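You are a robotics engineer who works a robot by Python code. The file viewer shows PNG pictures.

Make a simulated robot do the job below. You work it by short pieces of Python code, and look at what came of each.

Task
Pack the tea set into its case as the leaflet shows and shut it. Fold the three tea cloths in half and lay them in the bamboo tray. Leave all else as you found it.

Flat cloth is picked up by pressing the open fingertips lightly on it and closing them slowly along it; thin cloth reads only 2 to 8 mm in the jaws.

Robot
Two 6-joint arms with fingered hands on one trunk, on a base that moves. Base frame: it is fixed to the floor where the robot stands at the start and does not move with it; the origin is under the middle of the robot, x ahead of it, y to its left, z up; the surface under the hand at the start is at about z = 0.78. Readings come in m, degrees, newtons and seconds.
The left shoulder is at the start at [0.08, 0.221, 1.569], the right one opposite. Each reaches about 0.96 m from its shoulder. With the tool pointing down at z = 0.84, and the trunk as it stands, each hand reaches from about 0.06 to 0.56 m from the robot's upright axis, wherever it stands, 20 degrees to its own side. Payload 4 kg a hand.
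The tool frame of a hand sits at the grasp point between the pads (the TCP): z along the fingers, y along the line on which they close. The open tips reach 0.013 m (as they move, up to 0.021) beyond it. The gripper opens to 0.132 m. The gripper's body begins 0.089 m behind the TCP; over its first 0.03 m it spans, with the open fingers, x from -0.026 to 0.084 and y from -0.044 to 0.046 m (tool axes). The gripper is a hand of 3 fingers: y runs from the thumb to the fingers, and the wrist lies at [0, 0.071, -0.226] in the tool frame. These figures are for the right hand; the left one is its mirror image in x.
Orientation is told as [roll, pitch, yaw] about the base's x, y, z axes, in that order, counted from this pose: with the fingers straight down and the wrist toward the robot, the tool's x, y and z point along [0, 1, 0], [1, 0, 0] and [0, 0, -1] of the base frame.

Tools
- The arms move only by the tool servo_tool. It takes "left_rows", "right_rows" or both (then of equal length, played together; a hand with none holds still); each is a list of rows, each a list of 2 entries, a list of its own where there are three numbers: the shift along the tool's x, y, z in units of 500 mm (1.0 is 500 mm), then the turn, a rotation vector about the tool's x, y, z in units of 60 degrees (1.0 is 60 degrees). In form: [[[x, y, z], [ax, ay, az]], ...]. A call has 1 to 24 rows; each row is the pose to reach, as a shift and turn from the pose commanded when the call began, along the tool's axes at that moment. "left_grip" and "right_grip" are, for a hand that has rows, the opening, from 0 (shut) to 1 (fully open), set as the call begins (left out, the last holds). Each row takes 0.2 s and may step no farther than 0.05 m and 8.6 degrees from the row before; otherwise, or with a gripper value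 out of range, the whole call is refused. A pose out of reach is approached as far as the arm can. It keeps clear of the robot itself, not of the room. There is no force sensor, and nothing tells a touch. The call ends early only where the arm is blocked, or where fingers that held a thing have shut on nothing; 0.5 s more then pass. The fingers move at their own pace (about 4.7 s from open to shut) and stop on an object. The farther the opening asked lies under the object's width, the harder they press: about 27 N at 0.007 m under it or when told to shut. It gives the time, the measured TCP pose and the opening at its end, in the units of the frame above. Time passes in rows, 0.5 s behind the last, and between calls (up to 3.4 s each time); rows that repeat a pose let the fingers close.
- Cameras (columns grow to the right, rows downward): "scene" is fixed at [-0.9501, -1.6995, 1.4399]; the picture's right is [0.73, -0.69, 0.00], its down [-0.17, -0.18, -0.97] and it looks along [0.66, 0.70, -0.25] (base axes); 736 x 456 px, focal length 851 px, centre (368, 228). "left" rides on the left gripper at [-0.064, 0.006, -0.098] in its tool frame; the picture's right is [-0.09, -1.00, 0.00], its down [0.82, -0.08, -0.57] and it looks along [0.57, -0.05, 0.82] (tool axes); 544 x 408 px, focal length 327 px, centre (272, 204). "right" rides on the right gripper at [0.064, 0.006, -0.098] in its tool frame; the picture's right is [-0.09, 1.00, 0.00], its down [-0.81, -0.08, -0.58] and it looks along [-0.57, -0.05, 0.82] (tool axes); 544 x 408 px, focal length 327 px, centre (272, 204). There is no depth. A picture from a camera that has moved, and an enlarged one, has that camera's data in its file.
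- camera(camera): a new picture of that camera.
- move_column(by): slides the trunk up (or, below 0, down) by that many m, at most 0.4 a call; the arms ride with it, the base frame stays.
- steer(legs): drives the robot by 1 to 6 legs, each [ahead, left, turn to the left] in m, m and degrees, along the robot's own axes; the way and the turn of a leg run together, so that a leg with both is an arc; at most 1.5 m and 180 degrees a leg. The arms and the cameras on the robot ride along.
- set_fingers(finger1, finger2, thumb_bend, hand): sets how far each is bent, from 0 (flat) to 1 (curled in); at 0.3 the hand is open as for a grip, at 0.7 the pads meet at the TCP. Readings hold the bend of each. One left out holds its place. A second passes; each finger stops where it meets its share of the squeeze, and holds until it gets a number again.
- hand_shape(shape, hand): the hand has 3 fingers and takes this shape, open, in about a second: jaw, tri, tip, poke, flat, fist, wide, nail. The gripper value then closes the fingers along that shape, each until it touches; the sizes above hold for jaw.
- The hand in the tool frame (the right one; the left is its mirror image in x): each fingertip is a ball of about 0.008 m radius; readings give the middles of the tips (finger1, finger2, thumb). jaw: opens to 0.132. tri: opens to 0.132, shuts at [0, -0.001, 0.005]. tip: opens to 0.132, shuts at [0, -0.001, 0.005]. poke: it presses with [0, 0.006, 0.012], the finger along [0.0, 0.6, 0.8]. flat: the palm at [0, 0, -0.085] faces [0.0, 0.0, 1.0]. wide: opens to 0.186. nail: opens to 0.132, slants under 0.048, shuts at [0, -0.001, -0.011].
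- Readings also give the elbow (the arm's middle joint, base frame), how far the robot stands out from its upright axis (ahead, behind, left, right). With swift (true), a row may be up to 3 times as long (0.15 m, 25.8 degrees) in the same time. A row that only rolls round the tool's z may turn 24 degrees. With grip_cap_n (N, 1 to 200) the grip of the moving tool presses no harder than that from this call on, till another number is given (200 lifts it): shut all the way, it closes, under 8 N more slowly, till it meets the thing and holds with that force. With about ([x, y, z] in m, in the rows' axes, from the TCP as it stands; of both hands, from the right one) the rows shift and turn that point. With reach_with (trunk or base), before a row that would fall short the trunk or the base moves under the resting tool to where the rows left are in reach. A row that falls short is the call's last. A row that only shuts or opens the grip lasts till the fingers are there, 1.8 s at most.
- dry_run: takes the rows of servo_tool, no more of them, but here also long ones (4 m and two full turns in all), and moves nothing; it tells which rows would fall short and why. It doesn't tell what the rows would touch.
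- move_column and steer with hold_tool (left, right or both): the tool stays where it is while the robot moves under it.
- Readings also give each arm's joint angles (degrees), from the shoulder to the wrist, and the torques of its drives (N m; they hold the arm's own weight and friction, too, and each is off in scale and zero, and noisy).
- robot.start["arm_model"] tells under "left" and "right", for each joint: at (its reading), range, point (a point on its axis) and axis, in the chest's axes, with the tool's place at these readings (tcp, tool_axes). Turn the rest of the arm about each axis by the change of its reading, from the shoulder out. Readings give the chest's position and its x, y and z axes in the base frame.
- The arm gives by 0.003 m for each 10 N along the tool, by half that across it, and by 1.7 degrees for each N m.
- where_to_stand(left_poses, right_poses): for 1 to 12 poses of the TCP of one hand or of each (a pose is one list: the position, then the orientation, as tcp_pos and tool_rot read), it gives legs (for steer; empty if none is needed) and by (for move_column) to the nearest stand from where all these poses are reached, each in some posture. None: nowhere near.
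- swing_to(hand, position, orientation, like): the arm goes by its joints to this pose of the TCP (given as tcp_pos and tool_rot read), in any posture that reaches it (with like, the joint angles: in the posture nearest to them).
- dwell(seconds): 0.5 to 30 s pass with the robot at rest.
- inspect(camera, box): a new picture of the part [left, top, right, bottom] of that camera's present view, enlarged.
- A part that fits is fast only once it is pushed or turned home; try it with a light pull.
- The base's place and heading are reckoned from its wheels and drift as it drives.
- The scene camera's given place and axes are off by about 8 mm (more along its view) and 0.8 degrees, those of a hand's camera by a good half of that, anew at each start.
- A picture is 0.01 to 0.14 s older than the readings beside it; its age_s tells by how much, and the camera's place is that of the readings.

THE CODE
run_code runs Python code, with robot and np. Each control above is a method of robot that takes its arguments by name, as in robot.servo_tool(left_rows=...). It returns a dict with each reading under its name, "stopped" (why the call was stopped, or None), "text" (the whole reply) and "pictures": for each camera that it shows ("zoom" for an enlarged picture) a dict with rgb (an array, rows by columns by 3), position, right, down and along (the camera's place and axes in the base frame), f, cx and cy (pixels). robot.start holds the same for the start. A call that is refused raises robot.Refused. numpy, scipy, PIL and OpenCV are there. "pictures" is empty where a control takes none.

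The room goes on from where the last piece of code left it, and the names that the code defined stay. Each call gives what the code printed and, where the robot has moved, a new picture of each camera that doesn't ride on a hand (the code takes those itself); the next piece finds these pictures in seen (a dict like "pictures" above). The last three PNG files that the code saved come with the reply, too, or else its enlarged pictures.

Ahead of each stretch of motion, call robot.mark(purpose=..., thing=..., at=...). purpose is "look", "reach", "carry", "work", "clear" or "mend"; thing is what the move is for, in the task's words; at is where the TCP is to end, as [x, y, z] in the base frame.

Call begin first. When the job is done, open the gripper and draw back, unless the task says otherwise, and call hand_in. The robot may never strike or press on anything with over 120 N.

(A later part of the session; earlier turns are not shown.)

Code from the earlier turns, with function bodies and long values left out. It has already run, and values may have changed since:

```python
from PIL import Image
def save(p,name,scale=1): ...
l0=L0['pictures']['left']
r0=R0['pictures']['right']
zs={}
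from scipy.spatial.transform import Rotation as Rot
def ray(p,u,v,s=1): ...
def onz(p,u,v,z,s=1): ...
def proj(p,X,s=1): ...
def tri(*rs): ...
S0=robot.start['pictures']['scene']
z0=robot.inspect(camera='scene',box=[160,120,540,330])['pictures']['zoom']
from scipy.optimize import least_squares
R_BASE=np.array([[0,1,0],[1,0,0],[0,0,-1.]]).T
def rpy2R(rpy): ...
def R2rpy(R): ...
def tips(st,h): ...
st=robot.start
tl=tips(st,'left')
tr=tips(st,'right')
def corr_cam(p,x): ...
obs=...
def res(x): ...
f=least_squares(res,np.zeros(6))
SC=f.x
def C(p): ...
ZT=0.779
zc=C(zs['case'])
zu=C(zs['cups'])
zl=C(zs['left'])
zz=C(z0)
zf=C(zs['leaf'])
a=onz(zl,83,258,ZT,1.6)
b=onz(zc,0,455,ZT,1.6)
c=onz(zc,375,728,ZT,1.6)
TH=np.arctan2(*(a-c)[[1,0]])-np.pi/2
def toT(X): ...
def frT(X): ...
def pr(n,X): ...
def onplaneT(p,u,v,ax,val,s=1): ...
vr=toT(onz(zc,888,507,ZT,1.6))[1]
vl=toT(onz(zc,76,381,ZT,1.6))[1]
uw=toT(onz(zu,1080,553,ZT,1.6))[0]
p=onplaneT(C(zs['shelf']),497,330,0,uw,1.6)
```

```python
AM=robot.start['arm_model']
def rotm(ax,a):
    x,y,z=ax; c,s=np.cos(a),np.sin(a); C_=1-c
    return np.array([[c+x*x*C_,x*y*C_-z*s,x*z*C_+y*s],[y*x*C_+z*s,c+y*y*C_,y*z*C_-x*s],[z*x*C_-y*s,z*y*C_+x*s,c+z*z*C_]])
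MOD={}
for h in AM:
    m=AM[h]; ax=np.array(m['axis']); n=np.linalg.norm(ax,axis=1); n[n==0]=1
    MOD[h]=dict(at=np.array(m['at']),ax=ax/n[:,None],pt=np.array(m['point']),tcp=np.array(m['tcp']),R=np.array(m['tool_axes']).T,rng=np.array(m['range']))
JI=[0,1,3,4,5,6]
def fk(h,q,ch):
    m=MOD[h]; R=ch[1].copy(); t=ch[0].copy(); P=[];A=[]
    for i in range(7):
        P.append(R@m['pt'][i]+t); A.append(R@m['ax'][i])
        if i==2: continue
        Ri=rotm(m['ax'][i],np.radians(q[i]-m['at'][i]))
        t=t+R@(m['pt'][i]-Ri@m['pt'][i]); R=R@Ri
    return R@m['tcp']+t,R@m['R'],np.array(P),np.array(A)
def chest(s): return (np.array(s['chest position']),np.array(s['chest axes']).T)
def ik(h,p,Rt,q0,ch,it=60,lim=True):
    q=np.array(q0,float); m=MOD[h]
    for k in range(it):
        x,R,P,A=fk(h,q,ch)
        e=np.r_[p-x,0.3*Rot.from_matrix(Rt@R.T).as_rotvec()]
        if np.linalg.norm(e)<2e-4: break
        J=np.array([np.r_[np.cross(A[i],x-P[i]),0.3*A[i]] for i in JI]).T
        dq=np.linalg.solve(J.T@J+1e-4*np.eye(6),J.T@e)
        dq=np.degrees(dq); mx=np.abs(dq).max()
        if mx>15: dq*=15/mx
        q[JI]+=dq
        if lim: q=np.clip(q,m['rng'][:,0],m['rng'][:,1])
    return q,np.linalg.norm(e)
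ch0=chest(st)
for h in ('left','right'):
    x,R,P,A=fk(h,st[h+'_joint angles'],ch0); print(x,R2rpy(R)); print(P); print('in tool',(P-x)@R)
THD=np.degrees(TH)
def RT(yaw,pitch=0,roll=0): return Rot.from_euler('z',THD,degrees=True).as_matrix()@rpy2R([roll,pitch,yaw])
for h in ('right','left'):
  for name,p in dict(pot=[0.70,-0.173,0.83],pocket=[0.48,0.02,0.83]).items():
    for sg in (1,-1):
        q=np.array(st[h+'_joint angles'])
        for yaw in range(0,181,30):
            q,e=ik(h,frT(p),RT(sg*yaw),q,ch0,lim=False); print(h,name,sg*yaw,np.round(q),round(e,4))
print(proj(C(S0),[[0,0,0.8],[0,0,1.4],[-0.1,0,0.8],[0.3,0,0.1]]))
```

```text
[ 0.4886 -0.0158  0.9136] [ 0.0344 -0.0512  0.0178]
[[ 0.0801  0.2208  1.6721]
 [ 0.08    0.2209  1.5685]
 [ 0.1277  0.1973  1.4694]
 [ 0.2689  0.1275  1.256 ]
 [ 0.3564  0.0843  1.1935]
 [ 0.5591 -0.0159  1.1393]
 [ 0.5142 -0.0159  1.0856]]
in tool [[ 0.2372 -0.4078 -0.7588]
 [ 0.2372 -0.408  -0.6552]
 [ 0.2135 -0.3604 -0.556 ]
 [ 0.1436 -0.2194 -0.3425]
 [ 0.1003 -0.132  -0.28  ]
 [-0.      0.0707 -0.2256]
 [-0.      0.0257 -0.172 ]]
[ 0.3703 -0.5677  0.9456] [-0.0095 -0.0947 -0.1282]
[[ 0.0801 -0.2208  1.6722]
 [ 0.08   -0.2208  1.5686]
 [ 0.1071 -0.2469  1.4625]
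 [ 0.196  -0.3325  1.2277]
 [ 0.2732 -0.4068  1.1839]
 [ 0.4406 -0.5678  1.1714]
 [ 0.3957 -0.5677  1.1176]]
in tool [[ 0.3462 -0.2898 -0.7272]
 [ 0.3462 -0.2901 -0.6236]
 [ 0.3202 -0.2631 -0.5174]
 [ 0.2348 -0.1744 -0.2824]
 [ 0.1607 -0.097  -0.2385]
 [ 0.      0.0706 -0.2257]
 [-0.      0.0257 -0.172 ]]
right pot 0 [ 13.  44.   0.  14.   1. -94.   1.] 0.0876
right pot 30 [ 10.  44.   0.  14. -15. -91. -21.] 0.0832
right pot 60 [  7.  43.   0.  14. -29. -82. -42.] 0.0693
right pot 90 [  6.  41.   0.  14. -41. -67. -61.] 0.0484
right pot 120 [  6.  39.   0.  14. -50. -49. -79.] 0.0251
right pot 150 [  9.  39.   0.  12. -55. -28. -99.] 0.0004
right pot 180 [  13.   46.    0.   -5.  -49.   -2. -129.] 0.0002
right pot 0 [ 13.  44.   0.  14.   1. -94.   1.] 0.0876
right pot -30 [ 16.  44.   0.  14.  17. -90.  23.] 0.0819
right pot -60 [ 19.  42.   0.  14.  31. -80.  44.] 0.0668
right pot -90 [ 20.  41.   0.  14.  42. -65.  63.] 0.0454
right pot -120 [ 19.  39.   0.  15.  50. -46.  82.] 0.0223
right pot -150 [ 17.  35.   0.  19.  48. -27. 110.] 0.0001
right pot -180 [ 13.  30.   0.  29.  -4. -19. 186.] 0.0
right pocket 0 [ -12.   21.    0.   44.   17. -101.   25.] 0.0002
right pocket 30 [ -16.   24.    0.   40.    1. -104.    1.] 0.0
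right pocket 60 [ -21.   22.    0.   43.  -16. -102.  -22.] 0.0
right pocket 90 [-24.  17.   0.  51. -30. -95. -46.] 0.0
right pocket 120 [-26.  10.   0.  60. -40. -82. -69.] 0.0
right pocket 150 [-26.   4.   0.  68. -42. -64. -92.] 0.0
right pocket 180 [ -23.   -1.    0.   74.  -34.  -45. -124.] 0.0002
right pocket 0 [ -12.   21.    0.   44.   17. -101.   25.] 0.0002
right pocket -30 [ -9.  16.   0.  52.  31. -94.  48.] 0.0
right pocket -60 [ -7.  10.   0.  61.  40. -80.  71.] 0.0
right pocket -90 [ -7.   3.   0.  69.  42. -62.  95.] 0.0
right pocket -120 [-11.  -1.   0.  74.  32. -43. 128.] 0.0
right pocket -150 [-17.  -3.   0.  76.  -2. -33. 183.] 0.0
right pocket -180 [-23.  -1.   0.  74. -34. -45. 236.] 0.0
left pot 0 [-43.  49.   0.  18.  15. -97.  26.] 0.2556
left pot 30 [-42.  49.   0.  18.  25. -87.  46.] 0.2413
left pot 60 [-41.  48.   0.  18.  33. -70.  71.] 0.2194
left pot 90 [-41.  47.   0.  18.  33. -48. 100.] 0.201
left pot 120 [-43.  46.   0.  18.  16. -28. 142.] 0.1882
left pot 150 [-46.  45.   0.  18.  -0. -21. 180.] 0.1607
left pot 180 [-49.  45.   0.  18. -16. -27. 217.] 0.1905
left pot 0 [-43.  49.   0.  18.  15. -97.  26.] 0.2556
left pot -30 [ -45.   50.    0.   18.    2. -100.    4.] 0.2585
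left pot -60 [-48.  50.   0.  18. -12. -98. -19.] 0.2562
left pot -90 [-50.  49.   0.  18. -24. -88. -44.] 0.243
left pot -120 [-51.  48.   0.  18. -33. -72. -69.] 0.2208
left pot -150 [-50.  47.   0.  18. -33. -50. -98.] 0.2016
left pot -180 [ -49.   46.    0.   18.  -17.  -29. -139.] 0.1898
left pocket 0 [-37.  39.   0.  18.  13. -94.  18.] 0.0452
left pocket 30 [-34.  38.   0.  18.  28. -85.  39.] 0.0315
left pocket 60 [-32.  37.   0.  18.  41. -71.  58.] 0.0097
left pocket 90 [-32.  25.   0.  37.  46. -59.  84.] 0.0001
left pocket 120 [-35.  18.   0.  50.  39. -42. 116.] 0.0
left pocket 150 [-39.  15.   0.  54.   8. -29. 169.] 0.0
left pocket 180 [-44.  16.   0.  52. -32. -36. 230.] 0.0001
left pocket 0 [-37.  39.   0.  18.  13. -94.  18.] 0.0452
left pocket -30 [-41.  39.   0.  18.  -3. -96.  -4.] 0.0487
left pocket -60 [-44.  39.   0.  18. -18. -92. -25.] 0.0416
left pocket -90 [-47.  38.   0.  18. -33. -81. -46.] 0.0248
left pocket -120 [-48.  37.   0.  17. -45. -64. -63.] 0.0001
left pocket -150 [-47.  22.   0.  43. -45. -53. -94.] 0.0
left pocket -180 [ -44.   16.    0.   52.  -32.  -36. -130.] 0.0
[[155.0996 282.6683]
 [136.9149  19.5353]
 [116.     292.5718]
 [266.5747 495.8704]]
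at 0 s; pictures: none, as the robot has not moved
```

```python
from scipy.spatial.transform import Slerp
from scipy.interpolate import PchipInterpolator, CubicSpline
import cv2
STATE=dict(st)
CMD={h:(np.array(st[h+'_tcp_pos']),rpy2R(st[h+'_tool_rot'])) for h in ('left','right')}
def upd(r):
    for k,v in r.items():
        if k not in('pictures','text'): STATE[k]=v
    return r
def meas(h): return np.array(STATE[h+'_tcp_pos']),rpy2R(STATE[h+'_tool_rot'])
def sync(hs=('left','right')):
    for h in hs: CMD[h]=meas(h)
RZT=Rot.from_euler('z',TH).as_matrix()
def yprT(R):
    r=R2rpy(RZT.T@R); return np.array([r[2],r[1],r[0]])
def show(hs=('left','right')):
    for h in hs:
        p,R=meas(h); print(h,'T',toT(p),'ypr',np.round(yprT(R),1),'w',STATE[h+'_width'],'q',STATE[h+'_joint angles'],'cmd-meas mm',np.round(1000*toT(CMD[h][0]-p),1))
    print('t',STATE['t'],'stopped',STATE['stopped'],'chest',STATE['chest position'])
def P(u,v,z,yaw,tx=0,ty=0):
    # table-frame pose; tx,ty: extra tilt about the tool's own x,y (deg)
    return (frT([u,v,z]),RT(yaw)@Rot.from_rotvec(np.radians([tx,ty,0])).as_matrix())
def dense(p0,wps,n=400):
    ps=[p0[0]]+[w[0] for w in wps]; Rs=[p0[1]]+[w[1] for w in wps]
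    d=[0]
    for i in range(1,len(ps)):
        a=np.degrees(np.linalg.norm(Rot.from_matrix(Rs[i]@Rs[i-1].T).as_rotvec()))
        d.append(d[-1]+max(np.hypot(np.linalg.norm(ps[i]-ps[i-1]),a*0.003),1e-5))
    d=np.array(d); s=np.linspace(0,d[-1],n)
    X=frT(PchipInterpolator(d,toT(np.array(ps)))(s)); RR=Slerp(d,Rot.from_matrix(np.array(Rs)))(np.clip(s,0,d[-1]))
    return X,RR
def path(p0,wps,vmax=0.04,wmax=8.0,n=None,v_end=None,v_start=None):
    X,RR=dense(p0,wps)
    dl=np.linalg.norm(np.diff(X,axis=0),axis=1); da=np.degrees((RR[1:]*RR[:-1].inv()).magnitude())
    L=np.r_[0,np.cumsum(dl)]; Lm=(L[1:]+L[:-1])/2
    v=np.full(len(dl),vmax)
    ve=v_end if v_end else min(vmax,0.012); vs=v_start if v_start else min(vmax,0.012)
    v=np.minimum(v,np.sqrt(ve**2+2*0.008*(L[-1]-Lm))); v=np.minimum(v,np.sqrt(vs**2+2*0.010*Lm))
    c=np.r_[0,np.cumsum(np.maximum(np.maximum(dl/v,da/wmax),1e-9))]
    N=max(int(np.ceil(c[-1]-1e-6)),1)
    if n: N=max(N,n)
    idx=np.interp(np.linspace(0,c[-1],N+1)[1:],c,np.arange(len(c)))
    sl=Slerp(np.arange(len(c)),RR)
    return [(np.array([np.interp(i,np.arange(len(c)),X[:,k]) for k in range(3)]),sl(i).as_matrix()) for i in idx]
def rows(p0,poses):
    return [[list(map(float,p0[1].T@(p-p0[0])/0.5)),list(map(float,np.degrees(Rot.from_matrix(p0[1].T@R).as_rotvec())/60))] for p,R in poses]
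def play(left=None,right=None,lg=None,rg=None,**kw):
    ps={h:list(x) for h,x in (('left',left),('right',right)) if x}
    N=max(len(x) for x in ps.values())
    for h in ps: ps[h]+= [ps[h][-1]]*(N-len(ps[h]))
    nch=int(np.ceil(N/24)); b=np.linspace(0,N,nch+1).round().astype(int)
    for k in range(nch):
        a=dict(kw)
        for h in ps:
            a[h+'_rows']=rows(CMD[h],ps[h][b[k]:b[k+1]])
            g=lg if h=='left' else rg
            if g is not None and k==0: a[h+'_grip']=float(g)
        r=upd(robot.servo_tool(**a))
        if r['stopped']:
            print('STOPPED',r['stopped']); print(r['text']); sync(ps.keys()); return r
        for h in ps: CMD[h]=ps[h][b[k+1]-1]
    return r
def mark(purpose,thing,pose): robot.mark(purpose=purpose,thing=thing,at=[round(float(x),3) for x in pose[0]])
# obstacles in the table frame
def box(c,half,R=None): return ('box',np.array(c,float),np.array(half,float),np.eye(3) if R is None else R)
def cyl(u,v,r,z1): return ('cyl',np.array([u,v]),r,z1)
def sd(o,X):
    if o[0]=='box':
        q=np.abs((X-o[1])@o[3])-o[2]; return np.linalg.norm(np.maximum(q,0),axis=1)+np.minimum(q.max(1),0)
    a=np.linalg.norm(X[:,:2]-o[1],axis=1)-o[2]; b=X[:,2]-o[3]
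    return np.hypot(np.maximum(a,0),np.maximum(b,0))+np.minimum(np.maximum(a,b),0)
vr=-0.204
for n,(u,v) in dict(lidtop_r=(486,163),lidback=(520,166)).items(): print(n,onplaneT(zz,u,v,1,vr))
print('lidbackbot',onplaneT(zc,1049,430,1,vr,1.6),'lid top r',onplaneT(zf,1010,415,1,vr,1.6),'lidtop_l',onplaneT(zf,629,283,1,0.072,1.6))
print('leaf top right', [onplaneT(zf,973,122,1,vv,1.6) for vv in (0.10,0.12,0.14)])
def lidbox(ang=100,dep=0.078):
    Rm=Rot.from_euler('y',ang,degrees=True).as_matrix()
    return box(np.array([0.542,-0.066,0.812])+Rm@np.array([-0.095,0,dep/2]),[0.095,0.138,dep/2],Rm)
Rl=Rot.from_euler('y',30,degrees=True).as_matrix()
OBS=dict(wall=box([0.89,0,1.2],[0.1,2,1.2]),table=box([0.54,0.21,0.76],[0.25,0.65,0.019]),shelf=box([0.66,-0.72,1.13],[0.14,0.24,0.012]),bracket=box([0.785,-0.485,1.2],[0.01,0.012,0.08]),
  lid=lidbox(),case=box([0.447,-0.066,0.795],[0.095,0.138,0.017]),leaf=box(np.array([0.593,0.32,0.785])+Rl@np.array([0,0,0.15]),[0.003,0.21,0.15],Rl),
  pot=cyl(0.7035,-0.173,0.045,0.84),c1=cyl(0.621,-0.33,0.027,0.83),c2=cyl(0.728,-0.281,0.027,0.83),c3=cyl(0.7155,-0.367,0.027,0.83),red=cyl(0.371,-0.274,0.03,0.83),black=cyl(0.423,-0.362,0.018,0.85))
def spheres(h,p,R,Pj,w):
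    sx=1 if h=='right' else -1; S=[]
    def add(n,c,r): S.append((n,p+R@np.array([sx*c[0],c[1],c[2]]),r))
    add('wrist',[0,0.071,-0.226],0.058);add('flange',[0,0.0257,-0.172],0.042);add('palm',[0,0,-0.125],0.044);add('cam',[0.064,0.006,-0.105],0.025)
    for t in np.linspace(0,1,6):
        yy=w/2+0.008; bul=0.012*np.sin(np.pi*t)*(0.132-w)/0.1
        for x in (0.012,-0.012): add('finger',[x,yy+(0.03-yy)*t+bul,0.005-0.1*t],0.0095+0.003*(t>0))
        add('thumb',[0,-(yy+(0.03-yy)*t+bul),0.004-0.1*t],0.0105+0.003*(t>0))
    if Pj is not None:
        for t in np.linspace(0,1,7): S.append(('fore',Pj[4]+(Pj[5]-Pj[4])*t,0.045))
        S.append(('elbow',Pj[3],0.065))
    return S
def check(h,poses,w=0.132,ch=None,q0=None,skip=(),held=None,verbose=True,thr=0.03):
    ch=ch or chest(STATE); q=np.array(q0 if q0 is not None else STATE[h+'_joint angles'],float); best={}; Q=[];emax=0
    for i,(p,R) in enumerate(poses):
        q,e=ik(h,p,R,q,ch); Q.append(q.copy()); emax=max(emax,e)
        S=spheres(h,p,R,fk(h,q,ch)[2],w)
        if held is not None:
            r_,dz=held
            for a in np.linspace(0,2*np.pi,16,endpoint=False):
                for zz_ in (dz,dz/2,-0.01): S.append(('held',p+R@np.array([r_*np.cos(a),r_*np.sin(a),zz_]),0))
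        X=toT(np.array([s[1] for s in S])); rr=np.array([s[2] for s in S])
        for n,o in OBS.items():
            if n in skip: continue
            d=sd(o,X)-rr; j=d.argmin()
            if n not in best or d[j]<best[n][0]: best[n]=(round(float(d[j]),4),S[j][0],i)
    Q=np.array(Q)
    if verbose: print(h,len(poses),'rows, ik err',round(emax,4),'qmin',np.round(Q.min(0)),'qmax',np.round(Q.max(0)),'qend',np.round(Q[-1]),'\n  ',{n:b for n,b in best.items() if b[0]<thr})
    return Q[-1],emax,best
pl=path(CMD['left'],[P(0.45,0.17,0.99,-25),P(0.40,0.29,1.08,-130)])
prr=path(CMD['right'],[P(0.53,-0.36,0.99,-15),P(0.69,-0.22,1.05,-135)])
check('left',pl);check('right',prr)
def simcam(h,pose):
    p0,R0=np.array(st[h+'_tcp_pos']),rpy2R(st[h+'_tool_rot']); c=l0 if h=='left' else r0
    q=dict(c); M=pose[1]@R0.T
    for k in ('right','down','along'): q[k]=M@c[k]
    q['position']=pose[0]+M@(c['position']-p0); return q
pts=frT([[0.593,0.52,0.785],[0.593,0.12,0.785],[0.74,0.12,1.04],[0.74,0.52,1.04],[0.66,0.32,0.91],[0.352,0.072,0.812],[0.352,-0.204,0.812],[0.542,-0.204,0.812],[0.542,0.072,0.812]])
print(proj(simcam('left',pl[-1]),pts,2))
print(proj(simcam('right',prr[-1]),frT([[0.7035,-0.173,0.83],[0.72,-0.06,0.78],[0.72,0.1,0.78],[0.78,0,0.78],[0.728,-0.281,0.83]]),2))
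```

```text
lidtop_r [ 0.576  -0.204   0.9961]
lidback [ 0.6264 -0.204   0.9867]
lidbackbot [ 0.6097 -0.204   0.8008] lid top r [ 0.5751 -0.204   1.0004] lidtop_l [0.5741 0.072  0.9988]
leaf top right [array([0.7457, 0.1   , 1.0429]), array([0.758 , 0.12  , 1.0388]), array([0.7703, 0.14  , 1.0348])]
left 19 rows, ik err 0.1349 qmin [ -26.   -4.    0.   52.  -43. -115. -137.] qmax [-15.  27.   0. 120.  14. -88.  23.] qend [ -15.   -4.    0.  120.  -29.  -88. -137.] 
   {}
right 20 rows, ik err 0.161 qmin [  24.   18.    0.   68.  -27. -115.  -45.] qmax [ 43.  21.   0.  85.  41. -79. 127.] qend [ 24.  21.   0.  83.  32. -79. 127.] 
   {'shelf': (0.0037, 'flange', 0), 'lid': (0.0173, 'thumb', 11)}
[[1068.2539  147.6618]
 [ 506.5555  456.4266]
 [ 641.0922  913.9644]
 [1613.0127  676.8702]
 [ 851.4945  516.2935]
 [ 195.112   259.9677]
 [ -50.3522  464.7324]
 [ 168.6822  604.0238]
 [ 409.725   464.2622]]
[[459.677  181.8844]
 [337.6923 285.6719]
 [226.0647 445.0121]
 [202.2381 297.6271]
 [569.297  -75.3767]]
at 0 s; pictures: none, as the robot has not moved
```

```python
OBS['lid']=lidbox(100,0.068)
for end in (P(0.40,0.33,1.08,-105,0,15),P(0.38,0.33,1.10,-115,0,12)):
    pl=path(CMD['left'],[P(0.46,0.18,0.98,-30,-14,4),end])
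    check('left',pl); print(proj(simcam('left',pl[-1]),pts,2).round().tolist())
prr=path(CMD['right'],[P(0.53,-0.385,0.97,-5,-14),P(0.60,-0.32,1.02,-65,-14),P(0.69,-0.22,1.05,-135)])
check('right',prr,thr=0.05)
print(robot.dry_run(right_rows=rows(CMD['right'],prr))['text'])
print(robot.dry_run(left_rows=rows(CMD['left'],pl))['text'])
```

```text
left 16 rows, ik err 0.0484 qmin [ -26.   -9.    0.   54.  -37. -115. -113.] qmax [ -7.  26.   0. 123.  13. -85.  21.] qend [  -7.   -9.    0.  123.  -31.  -85. -113.] 
   {}
[[896.0, 218.0], [320.0, 291.0], [320.0, 717.0], [981.0, 702.0], [605.0, 460.0], [-28.0, -73.0], [-491.0, 36.0], [-136.0, 314.0], [209.0, 267.0]]
left 17 rows, ik err 0.0479 qmin [ -26.  -10.    0.   54.  -36. -115. -126.] qmax [ -5.  26.   0. 128.  13. -85.  21.] qend [  -5.  -10.    0.  128.  -26.  -85. -126.] 
   {}
[[939.0, 200.0], [399.0, 348.0], [439.0, 739.0], [1103.0, 676.0], [678.0, 470.0], [100.0, 92.0], [-217.0, 235.0], [33.0, 417.0], [303.0, 339.0]]
right 20 rows, ik err 0.0691 qmin [  24.   11.    0.   71.  -25. -115.  -45.] qmax [ 43.  21.   0.  87.  35. -79. 127.] qend [ 24.  21.   0.  83.  32. -79. 127.] 
   {'wall': (0.034, 'cam', 19), 'shelf': (0.0046, 'flange', 0), 'lid': (0.0191, 'thumb', 13)}
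right hand would fall short: row 1, 2, 3, 4, 5, 6, 7, 8, 9, 10, 11, 12, 13, 14, 15, 16, 17, 18, 19, 20 (row 1: joint 5 at its end (1 is at the shoulder); short by 0.012 m and 3.0 degrees; another posture of the arm reaches the last pose; with reach_with the robot looks for a place from which the rows are in reach)
right fingertips at the last pose, as now bent (base frame): [[0.551, -0.437, 1.046], [0.539, -0.416, 1.046], [0.674, -0.352, 1.047]]
left hand would fall short: row 1, 2, 3, 4, 5, 6, 7, 8, 9, 10, 11, 12, 13, 14, 15, 16, 17 (row 1: joint 5 at its end (1 is at the shoulder); short by 0.003 m and 1.0 degrees; another posture of the arm reaches the last pose; with reach_with the robot looks for a place from which the rows are in reach)
left fingertips at the last pose, as now bent (base frame): [[0.395, 0.172, 1.093], [0.413, 0.157, 1.098], [0.5, 0.279, 1.096]]
at 0 s; pictures: scene
```

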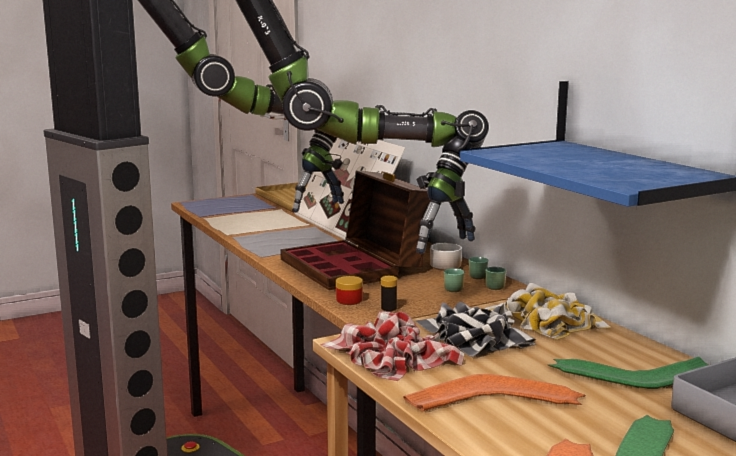

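```python
pl=path(CMD['left'],[P(0.47,0.16,0.95,-25,-22,4),P(0.44,0.25,1.01,-70,-18,12),P(0.40,0.33,1.08,-105,0,15)])
check('left',pl)
prr=path(CMD['right'],[P(0.535,-0.40,0.955,-5,-18),P(0.60,-0.345,1.0,-60,-22),P(0.69,-0.22,1.05,-135)])
check('right',prr,thr=0.05)
print(robot.dry_run(right_rows=rows(CMD['right'],prr))['text'])
print(robot.dry_run(left_rows=rows(CMD['left'],pl))['text'])
```

```text
left 17 rows, ik err 0.0 qmin [ -27.   -9.    0.   54.  -32. -115. -113.] qmax [ -7.  25.   0. 123.  13. -85.  22.] qend [  -7.   -9.    0.  123.  -31.  -85. -113.] 
   {}
right 21 rows, ik err 0.0109 qmin [  24.   10.    0.   71.  -24. -115.  -44.] qmax [ 44.  21.   0.  85.  33. -79. 127.] qend [ 24.  21.   0.  83.  32. -79. 127.] 
   {'wall': (0.034, 'cam', 20), 'shelf': (0.003, 'flange', 0), 'lid': (0.0179, 'thumb', 14)}
right hand would fall short: row 2, 6, 7, 8, 9 (row 2: joint 5 at its end (1 is at the shoulder); short by 0.019 m and 8.0 degrees; another posture of the arm reaches the last pose; with reach_with the robot looks for a place from which the rows are in reach)
right fingertips at the last pose, as now bent (base frame): [[0.551, -0.437, 1.046], [0.539, -0.416, 1.046], [0.674, -0.352, 1.047]]
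every row is in reach
left fingertips at the last pose, as now bent (base frame): [[0.424, 0.158, 1.073], [0.444, 0.146, 1.079], [0.509, 0.281, 1.077]]
at 0 s; pictures: scene
```

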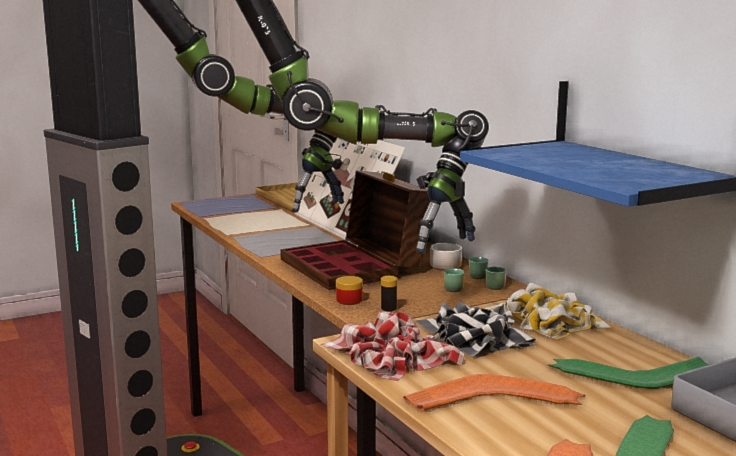

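```python
prr=path(CMD['right'],[P(0.535,-0.425,0.947,0,-16,-10),P(0.59,-0.36,0.985,-55,-26,-5),P(0.65,-0.29,1.035,-100,-12,0),P(0.69,-0.22,1.05,-135)])
check('right',prr,thr=0.05)
print(robot.dry_run(right_rows=rows(CMD['right'],prr))['text'])
```

```text
right 21 rows, ik err 0.0 qmin [  24.   11.    0.   72.  -26. -114.  -42.] qmax [ 43.  23.   0.  83.  33. -79. 127.] qend [ 24.  21.   0.  83.  32. -79. 127.] 
   {'wall': (0.0339, 'cam', 19), 'shelf': (0.0064, 'flange', 0), 'lid': (0.0241, 'thumb', 14)}
every row is in reach
right fingertips at the last pose, as now bent (base frame): [[0.551, -0.437, 1.046], [0.539, -0.416, 1.046], [0.674, -0.352, 1.047]]
at 0 s; pictures: scene
```

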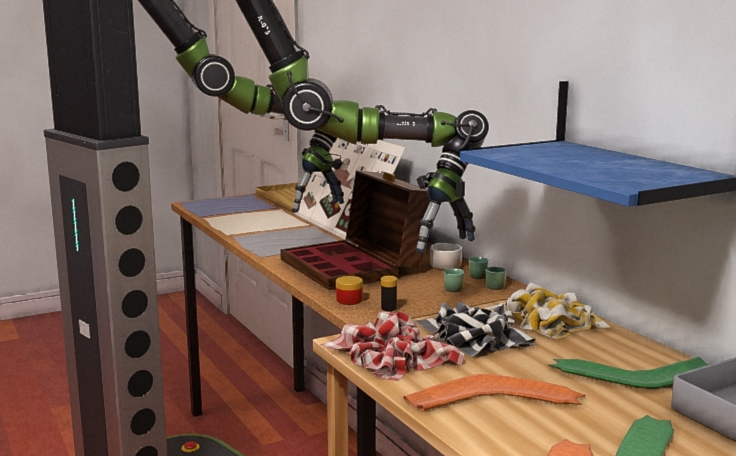

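```python
def cam(h):
    r=robot.camera(camera=h); return r['pictures'][h]
def zoom(c,b):
    p=robot.inspect(camera=c,box=[float(x) for x in b])['pictures']['zoom']
    return C(p) if c=='scene' else p
mark('reach','teapot of the tea set (left hand turns to read the leaflet)',prr[-1])
r=play(left=pl,right=prr); show()
l1=cam('left'); r1=cam('right'); save(l1,'l1.png',2); save(r1,'r1.png',2)
```

```text
left T [0.398  0.3306 1.0806] ypr [-104.9   -0.1   14.9] w 0.1318 q [-6.7, -9.3, 0.0, 123.8, -31.0, -84.9, -113.1] cmd-meas mm [ 2.  -0.6 -0.6]
right T [ 0.6889 -0.2195  1.0507] ypr [-134.9   -0.1    0.3] w 0.1318 q [23.6, 20.4, 0.0, 83.9, 31.6, -79.4, 127.3] cmd-meas mm [ 1.1 -0.5 -0.7]
t 5.7 stopped None chest [0.0032, -0.0009, 1.5684]
at 6 s; pictures: scene, l1.png, r1.png
```

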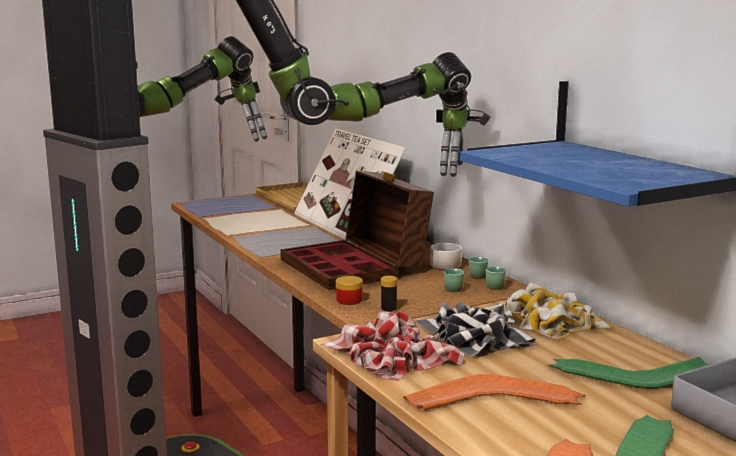

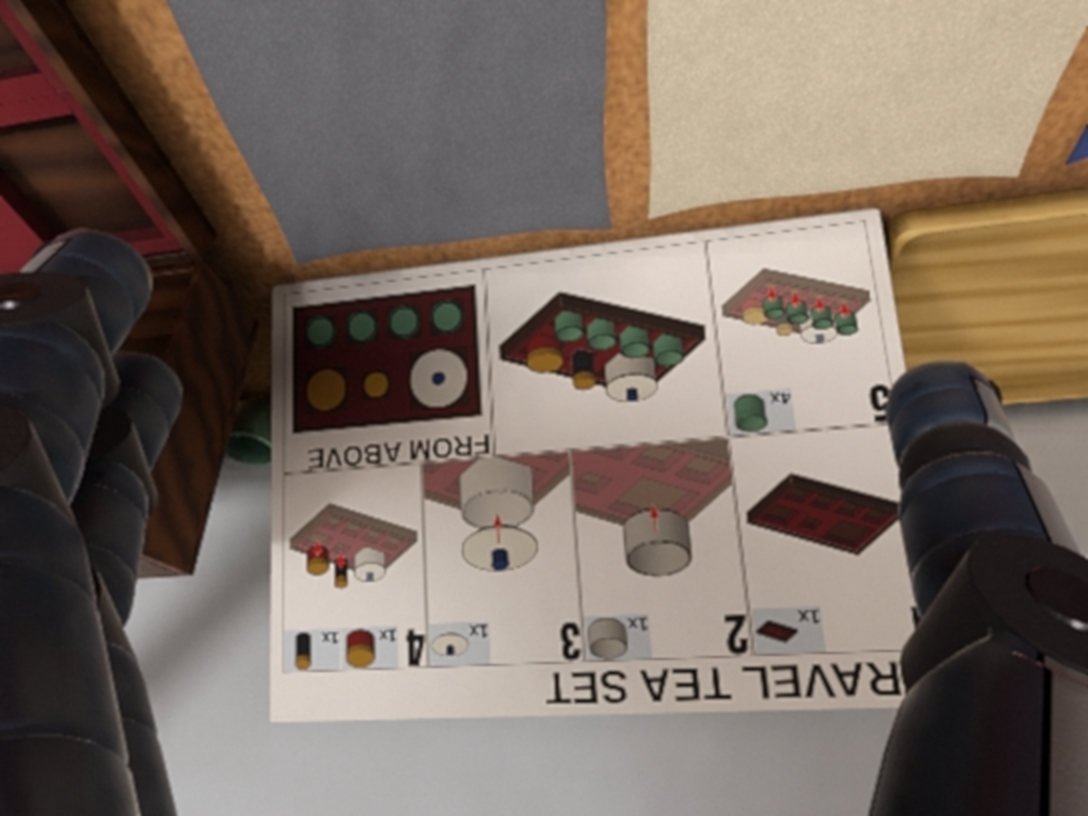

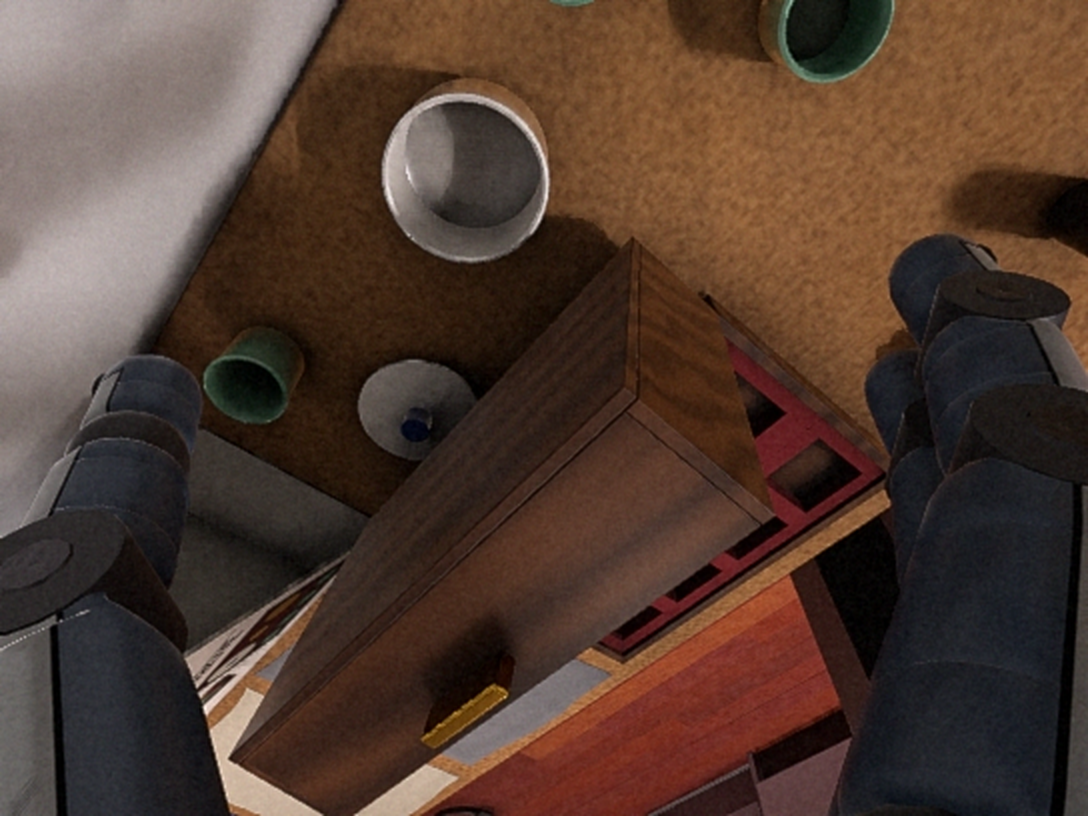

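```python
zA=zoom('left',[130,95,460,365]); Image.fromarray(np.asarray(zA['rgb']).astype('uint8')[::-1,::-1]).resize((1088,816),Image.LANCZOS).save('leafA.png')
zB=zoom('right',[90,130,270,265]); 
def saveg(p,name,s=2,g=1.0):
    im=(np.asarray(p['rgb'])/255.)**g*255; q=dict(p); q['rgb']=im; save(q,name,s)
saveg(zB,'zB.png',2,0.7)
zC=zoom('right',[160,25,330,152]); saveg(zC,'zC.png',2,0.8)
```

```text
at 6 s; pictures: leafA.png, zB.png, zC.png
```

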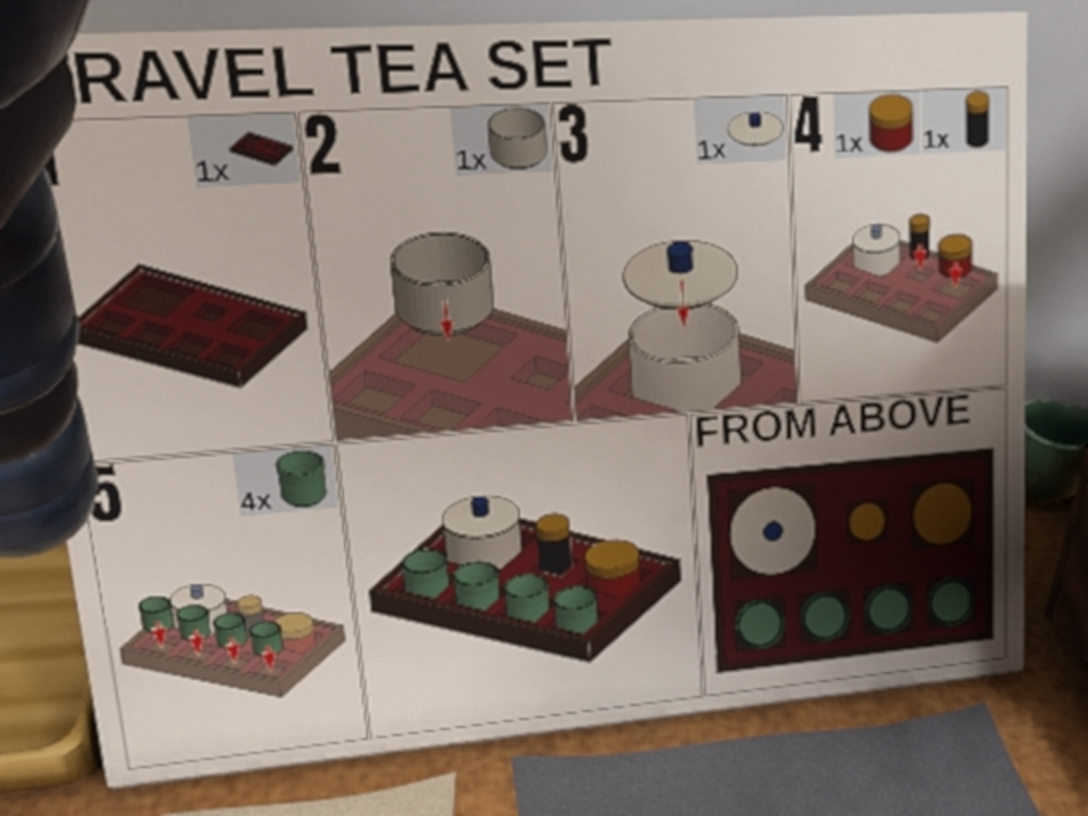

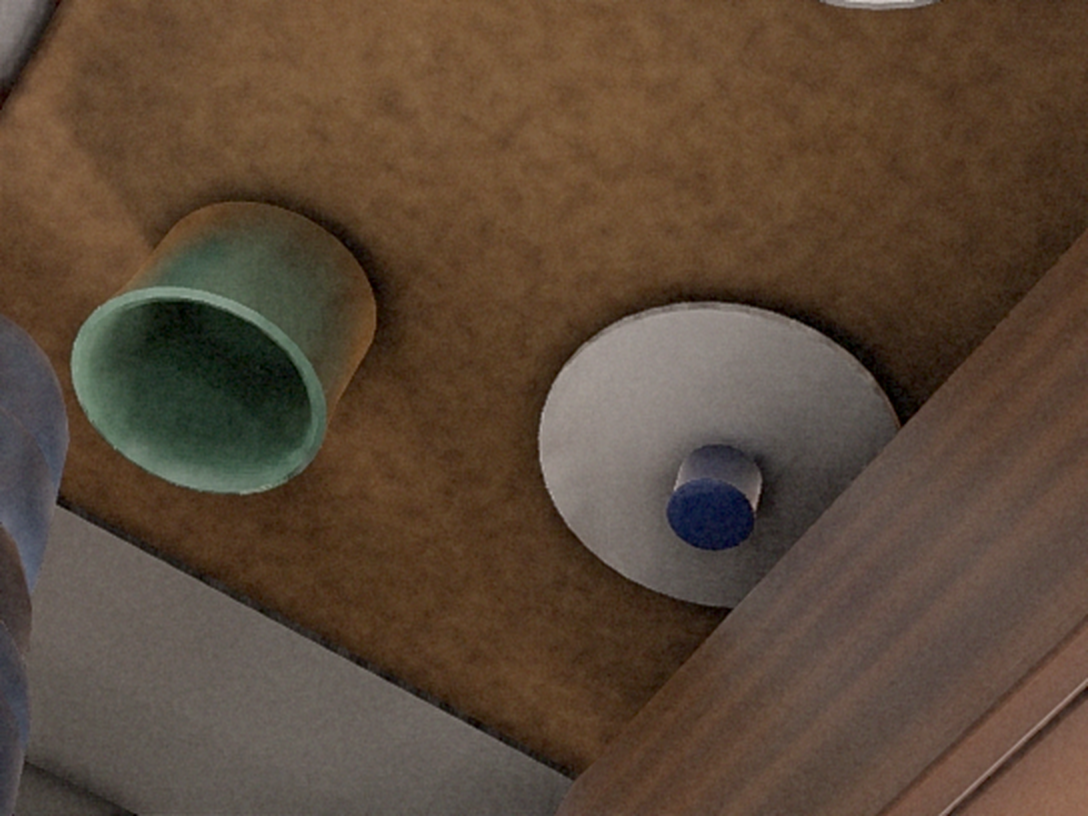

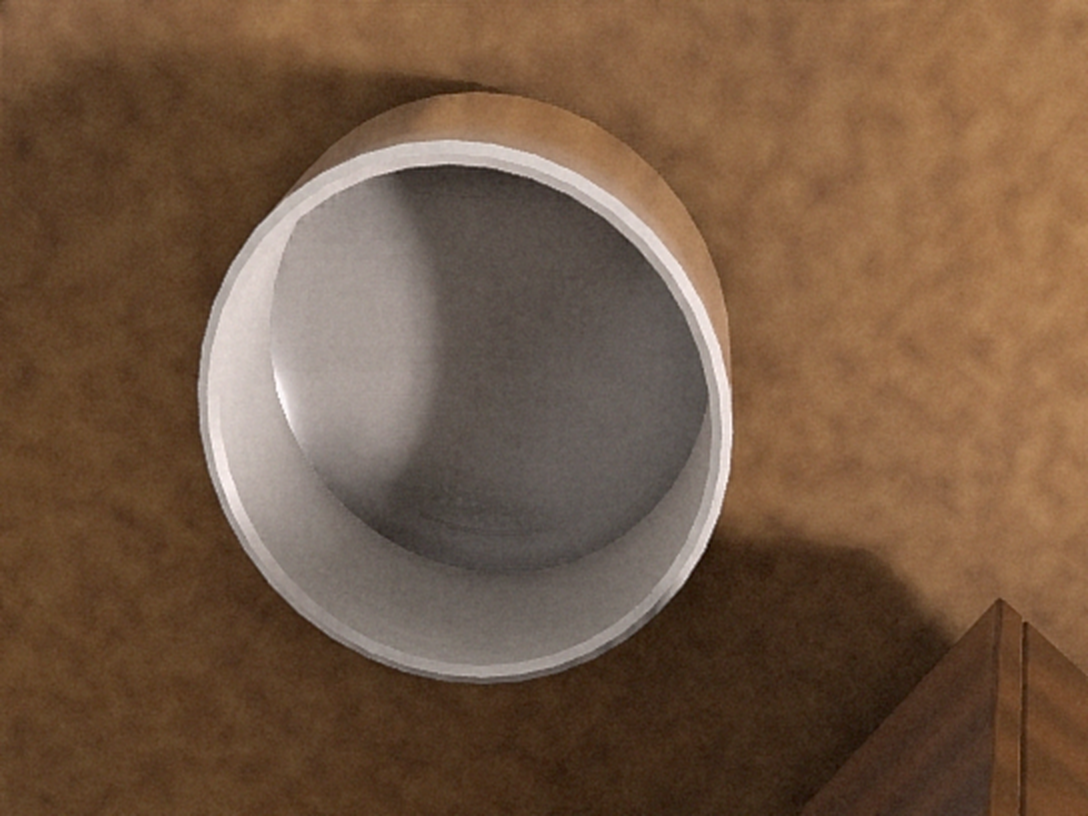

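```python
def fitcirc(obs,x0,fixz=None,fixr=None,verbose=True):
    # obs: list of (pic, pts, scale); x0=(u,v,z,r) table frame
    def unpack(x):
        x=list(x); 
        if fixz is not None: x[2]=fixz
        if fixr is not None: x[3]=fixr
        return x
    def res(x):
        u,v,z,r=unpack(x); out=[]
        a=np.linspace(0,2*np.pi,720); Cc=frT(np.c_[u+r*np.cos(a),v+r*np.sin(a),np.full_like(a,z)])
        for p,pts,s in obs:
            E=proj(p,Cc,s); cen=proj(p,frT([u,v,z]),s); dist=(frT([u,v,z])-p['position'])@p['along']
            for q in pts:
                q=np.array(q,float); A=E[:-1];B=E[1:]; t=np.clip(((q-A)*(B-A)).sum(1)/((B-A)**2).sum(1),0,1); N=A+t[:,None]*(B-A)
                d=np.linalg.norm(N-q,axis=1); j=d.argmin(); sg=np.sign((q-N[j])@(N[j]-cen))
                out.append(sg*d[j]/(p['f']*s)*dist*1000)
        return out+list(1e-3*(np.array(x)-x0))
    f=least_squares(res,x0,diff_step=1e-5); x=np.array(unpack(f.x))
    if verbose: print(x,'rms mm',round(float(np.sqrt(np.mean(f.fun[:-4]**2))),2))
    return x
potR=[(199,390),(232,258),(330,168),(455,140),(600,190),(700,305),(733,420),(700,560),(600,655),(480,684),(330,635),(235,525)]
potS=[(317,365),(380,313),(560,291),(740,315),(815,372),(750,414),(570,434),(390,408)]
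print('pot'); pot=fitcirc([(zC,potR,2),(C(zs['rt']),potS,1.6)],[0.70,-0.173,0.83,0.044])
fitcirc([(C(zs['rt']),potS,1.6)],pot,fixz=pot[2]); fitcirc([(zC,potR,2)],pot,fixz=pot[2])
print('cup1'); c1S=[(363,443),(400,421),(452,415),(510,425),(543,448),(510,467),(452,473),(395,465)]
c1R=[(777,30),(790,66),(824,82),(866,68),(889,33),(894,5),(783,5)]
c1=fitcirc([(r1,c1R,2),(zu,c1S,1.6)],[0.62,-0.33,0.83,0.026])
print('cup2'); c2=fitcirc([(zu,[(576,340),(610,320),(660,314),(720,323),(749,344),(715,362),(660,367),(605,359)],1.6)],[0.728,-0.28,0.83,0.026],fixz=c1[2])
print('cup3'); c3=fitcirc([(zu,[(722,424),(760,405),(810,399),(870,408),(902,432),(870,450),(812,455),(755,447)],1.6)],[0.715,-0.367,0.83,0.026],fixz=c1[2])
print('cup4'); c4=fitcirc([(zB,[(71,365),(95,313),(165,287),(250,309),(312,370),(326,425),(295,474),(230,493),(145,470),(90,418)],2)],[0.75,0,0.83,0.026],fixz=c1[2])
print('lid')
for z in (0.785,0.79,0.795):
    fitcirc([(zB,[(538,440),(565,362),(630,317),(710,301),(800,322),(870,376),(898,420),(560,515),(620,571),(720,606)],2)],[0.66,0,z,0.044],fixz=z)
for z in (0.805,0.81,0.815,0.82):
    fitcirc([(zB,[(667,510),(680,486),(710,478),(742,490),(755,517),(742,542),(713,550),(680,537)],2)],[0.66,0,z,0.01],fixz=z)
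print('lid top front right',toT(tri(ray(r1,775,516,2),ray(zf,1003,420,1.6))[0]))
for n,(u,v,z) in dict(backtopR=(634,400,0.985),backtopL=(231,760,0.985),backbotR=(633,238,0.80),wall1=(338,0,ZT),wall2=(160,345,ZT),stand1=(200,429,ZT),stand2=(368,516,ZT),caseBR=(704,291,0.812),caseFR=(886,477,0.812),caseFL=(622,660,0.812)).items():
    print(n,toT(onz(r1,u,v,z,2)))
for n,(u,v) in dict(leafTR=(271,722),leafBR=(273,287)).items(): print(n,onplaneT(l1,u,v,1,0.12,2))
print('leafTR',toT(tri(ray(l1,271,722,2),ray(zf,973,122,1.6))[0]), 'leafBL',toT(tri(ray(l1,880,209,2),ray(C(zs['lt']),118,567,1.6))[0]))
zS=zoom('scene',[340,150,470,280]); save(zS,'zS.png',1.6)
zD=zoom('right',[110,110,460,408]); saveg(zD,'zD.png',2,0.8)
```

```text
pot
[ 0.7006 -0.1755  0.8313  0.0397] rms mm 0.52
[ 0.7014 -0.176   0.8313  0.0404] rms mm 0.18
[ 0.7004 -0.1753  0.8313  0.0395] rms mm 0.27
cup1
[ 0.6188 -0.3312  0.8232  0.0247] rms mm 0.57
cup2
[ 0.7262 -0.2818  0.8232  0.0247] rms mm 0.27
cup3
[ 0.7144 -0.3674  0.8232  0.0246] rms mm 0.28
cup4
[0.7294 0.0081 0.8232 0.0241] rms mm 0.13
lid
[ 0.6306 -0.0175  0.785   0.0416] rms mm 0.26
[ 0.632  -0.0209  0.79    0.041 ] rms mm 0.26
[ 0.6333 -0.0244  0.795   0.0405] rms mm 0.25
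[3.0253 0.991  0.805  2.5943] rms mm 0.0
[ 0.6321 -0.0216  0.81   -0.0095] rms mm 0.11
[ 1.5178 -0.2402  0.815   0.9069] rms mm 0.0
[ 1.3534 -0.3672  0.82    0.5552] rms mm 0.0
lid top front right [ 0.576  -0.2006  0.9964]
backtopR [ 0.6378 -0.2009  0.985 ]
backtopL [0.641 0.075 0.985]
backbotR [ 0.61   -0.2012  0.8   ]
wall1 [ 0.7938 -0.1915  0.779 ]
wall2 [0.7875 0.0486 0.779 ]
stand1 [0.7402 0.0967 0.779 ]
stand2 [0.6057 0.094  0.779 ]
caseBR [ 0.5625 -0.2069  0.812 ]
caseFR [ 0.3669 -0.1929  0.812 ]
caseFL [0.3624 0.0694 0.812 ]
leafTR [0.6853 0.12   1.0593]
leafBR [0.5509 0.12   0.833 ]
leafTR [0.7383 0.0879 1.0452] leafBL [0.5859 0.5096 0.7841]
at 6 s; pictures: zS.png, zD.png
```

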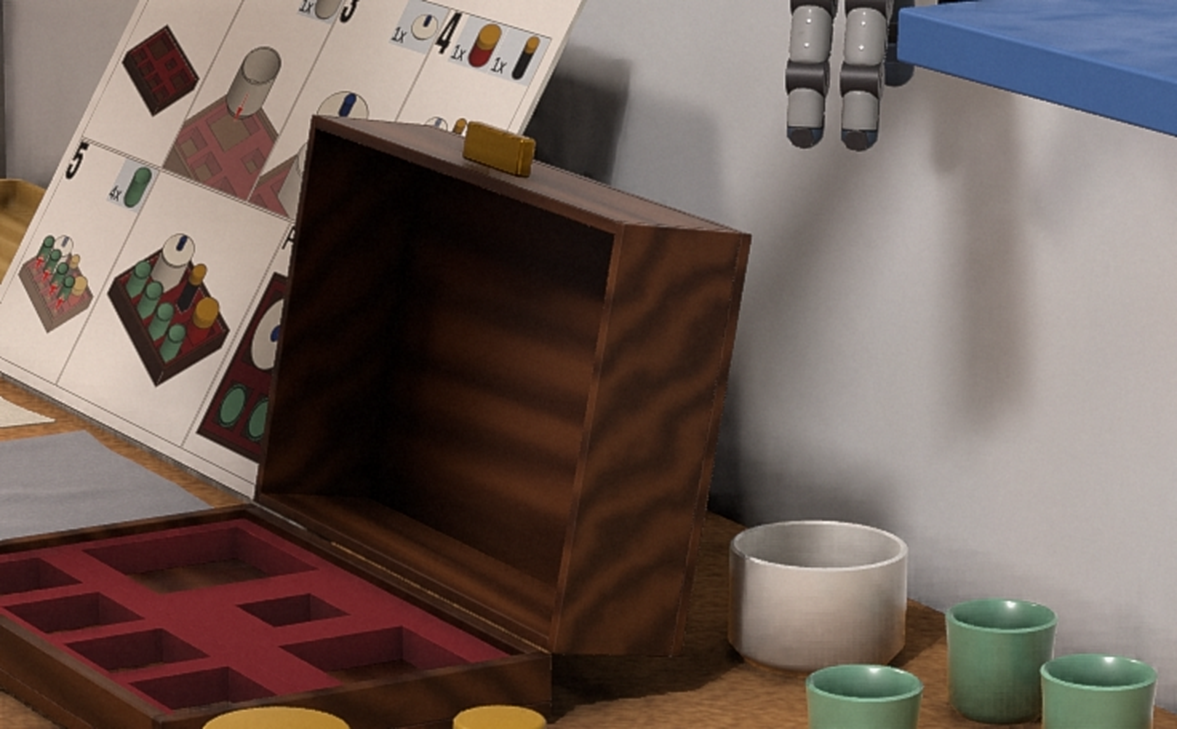

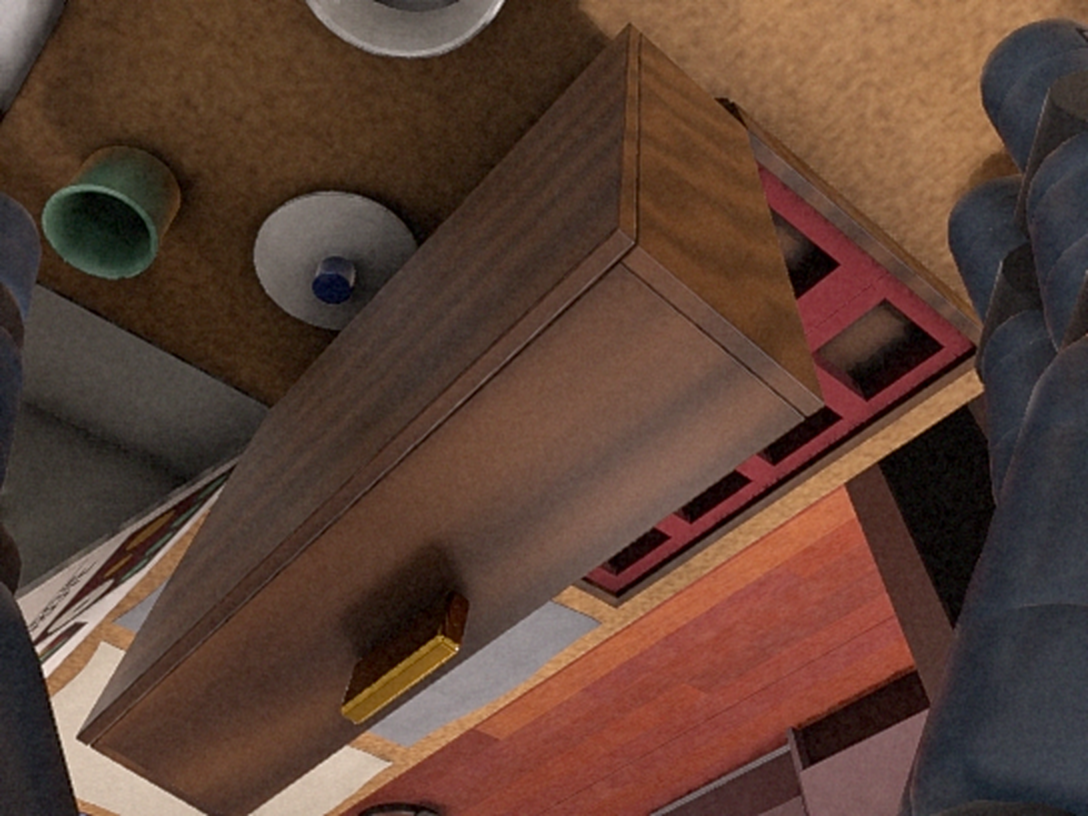

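```python
zP=zoom('scene',[277,232,400,295]); saveg(zP,'zP.png',2,0.7)
zQ=zoom('right',[290,135,455,340]); saveg(zQ,'zQ.png',2,0.7)
zR=zoom('left',[0,0,190,142]); saveg(zR,'zR.png',2,0.7)
```

```text
at 6 s; pictures: zP.png, zQ.png, zR.png
```

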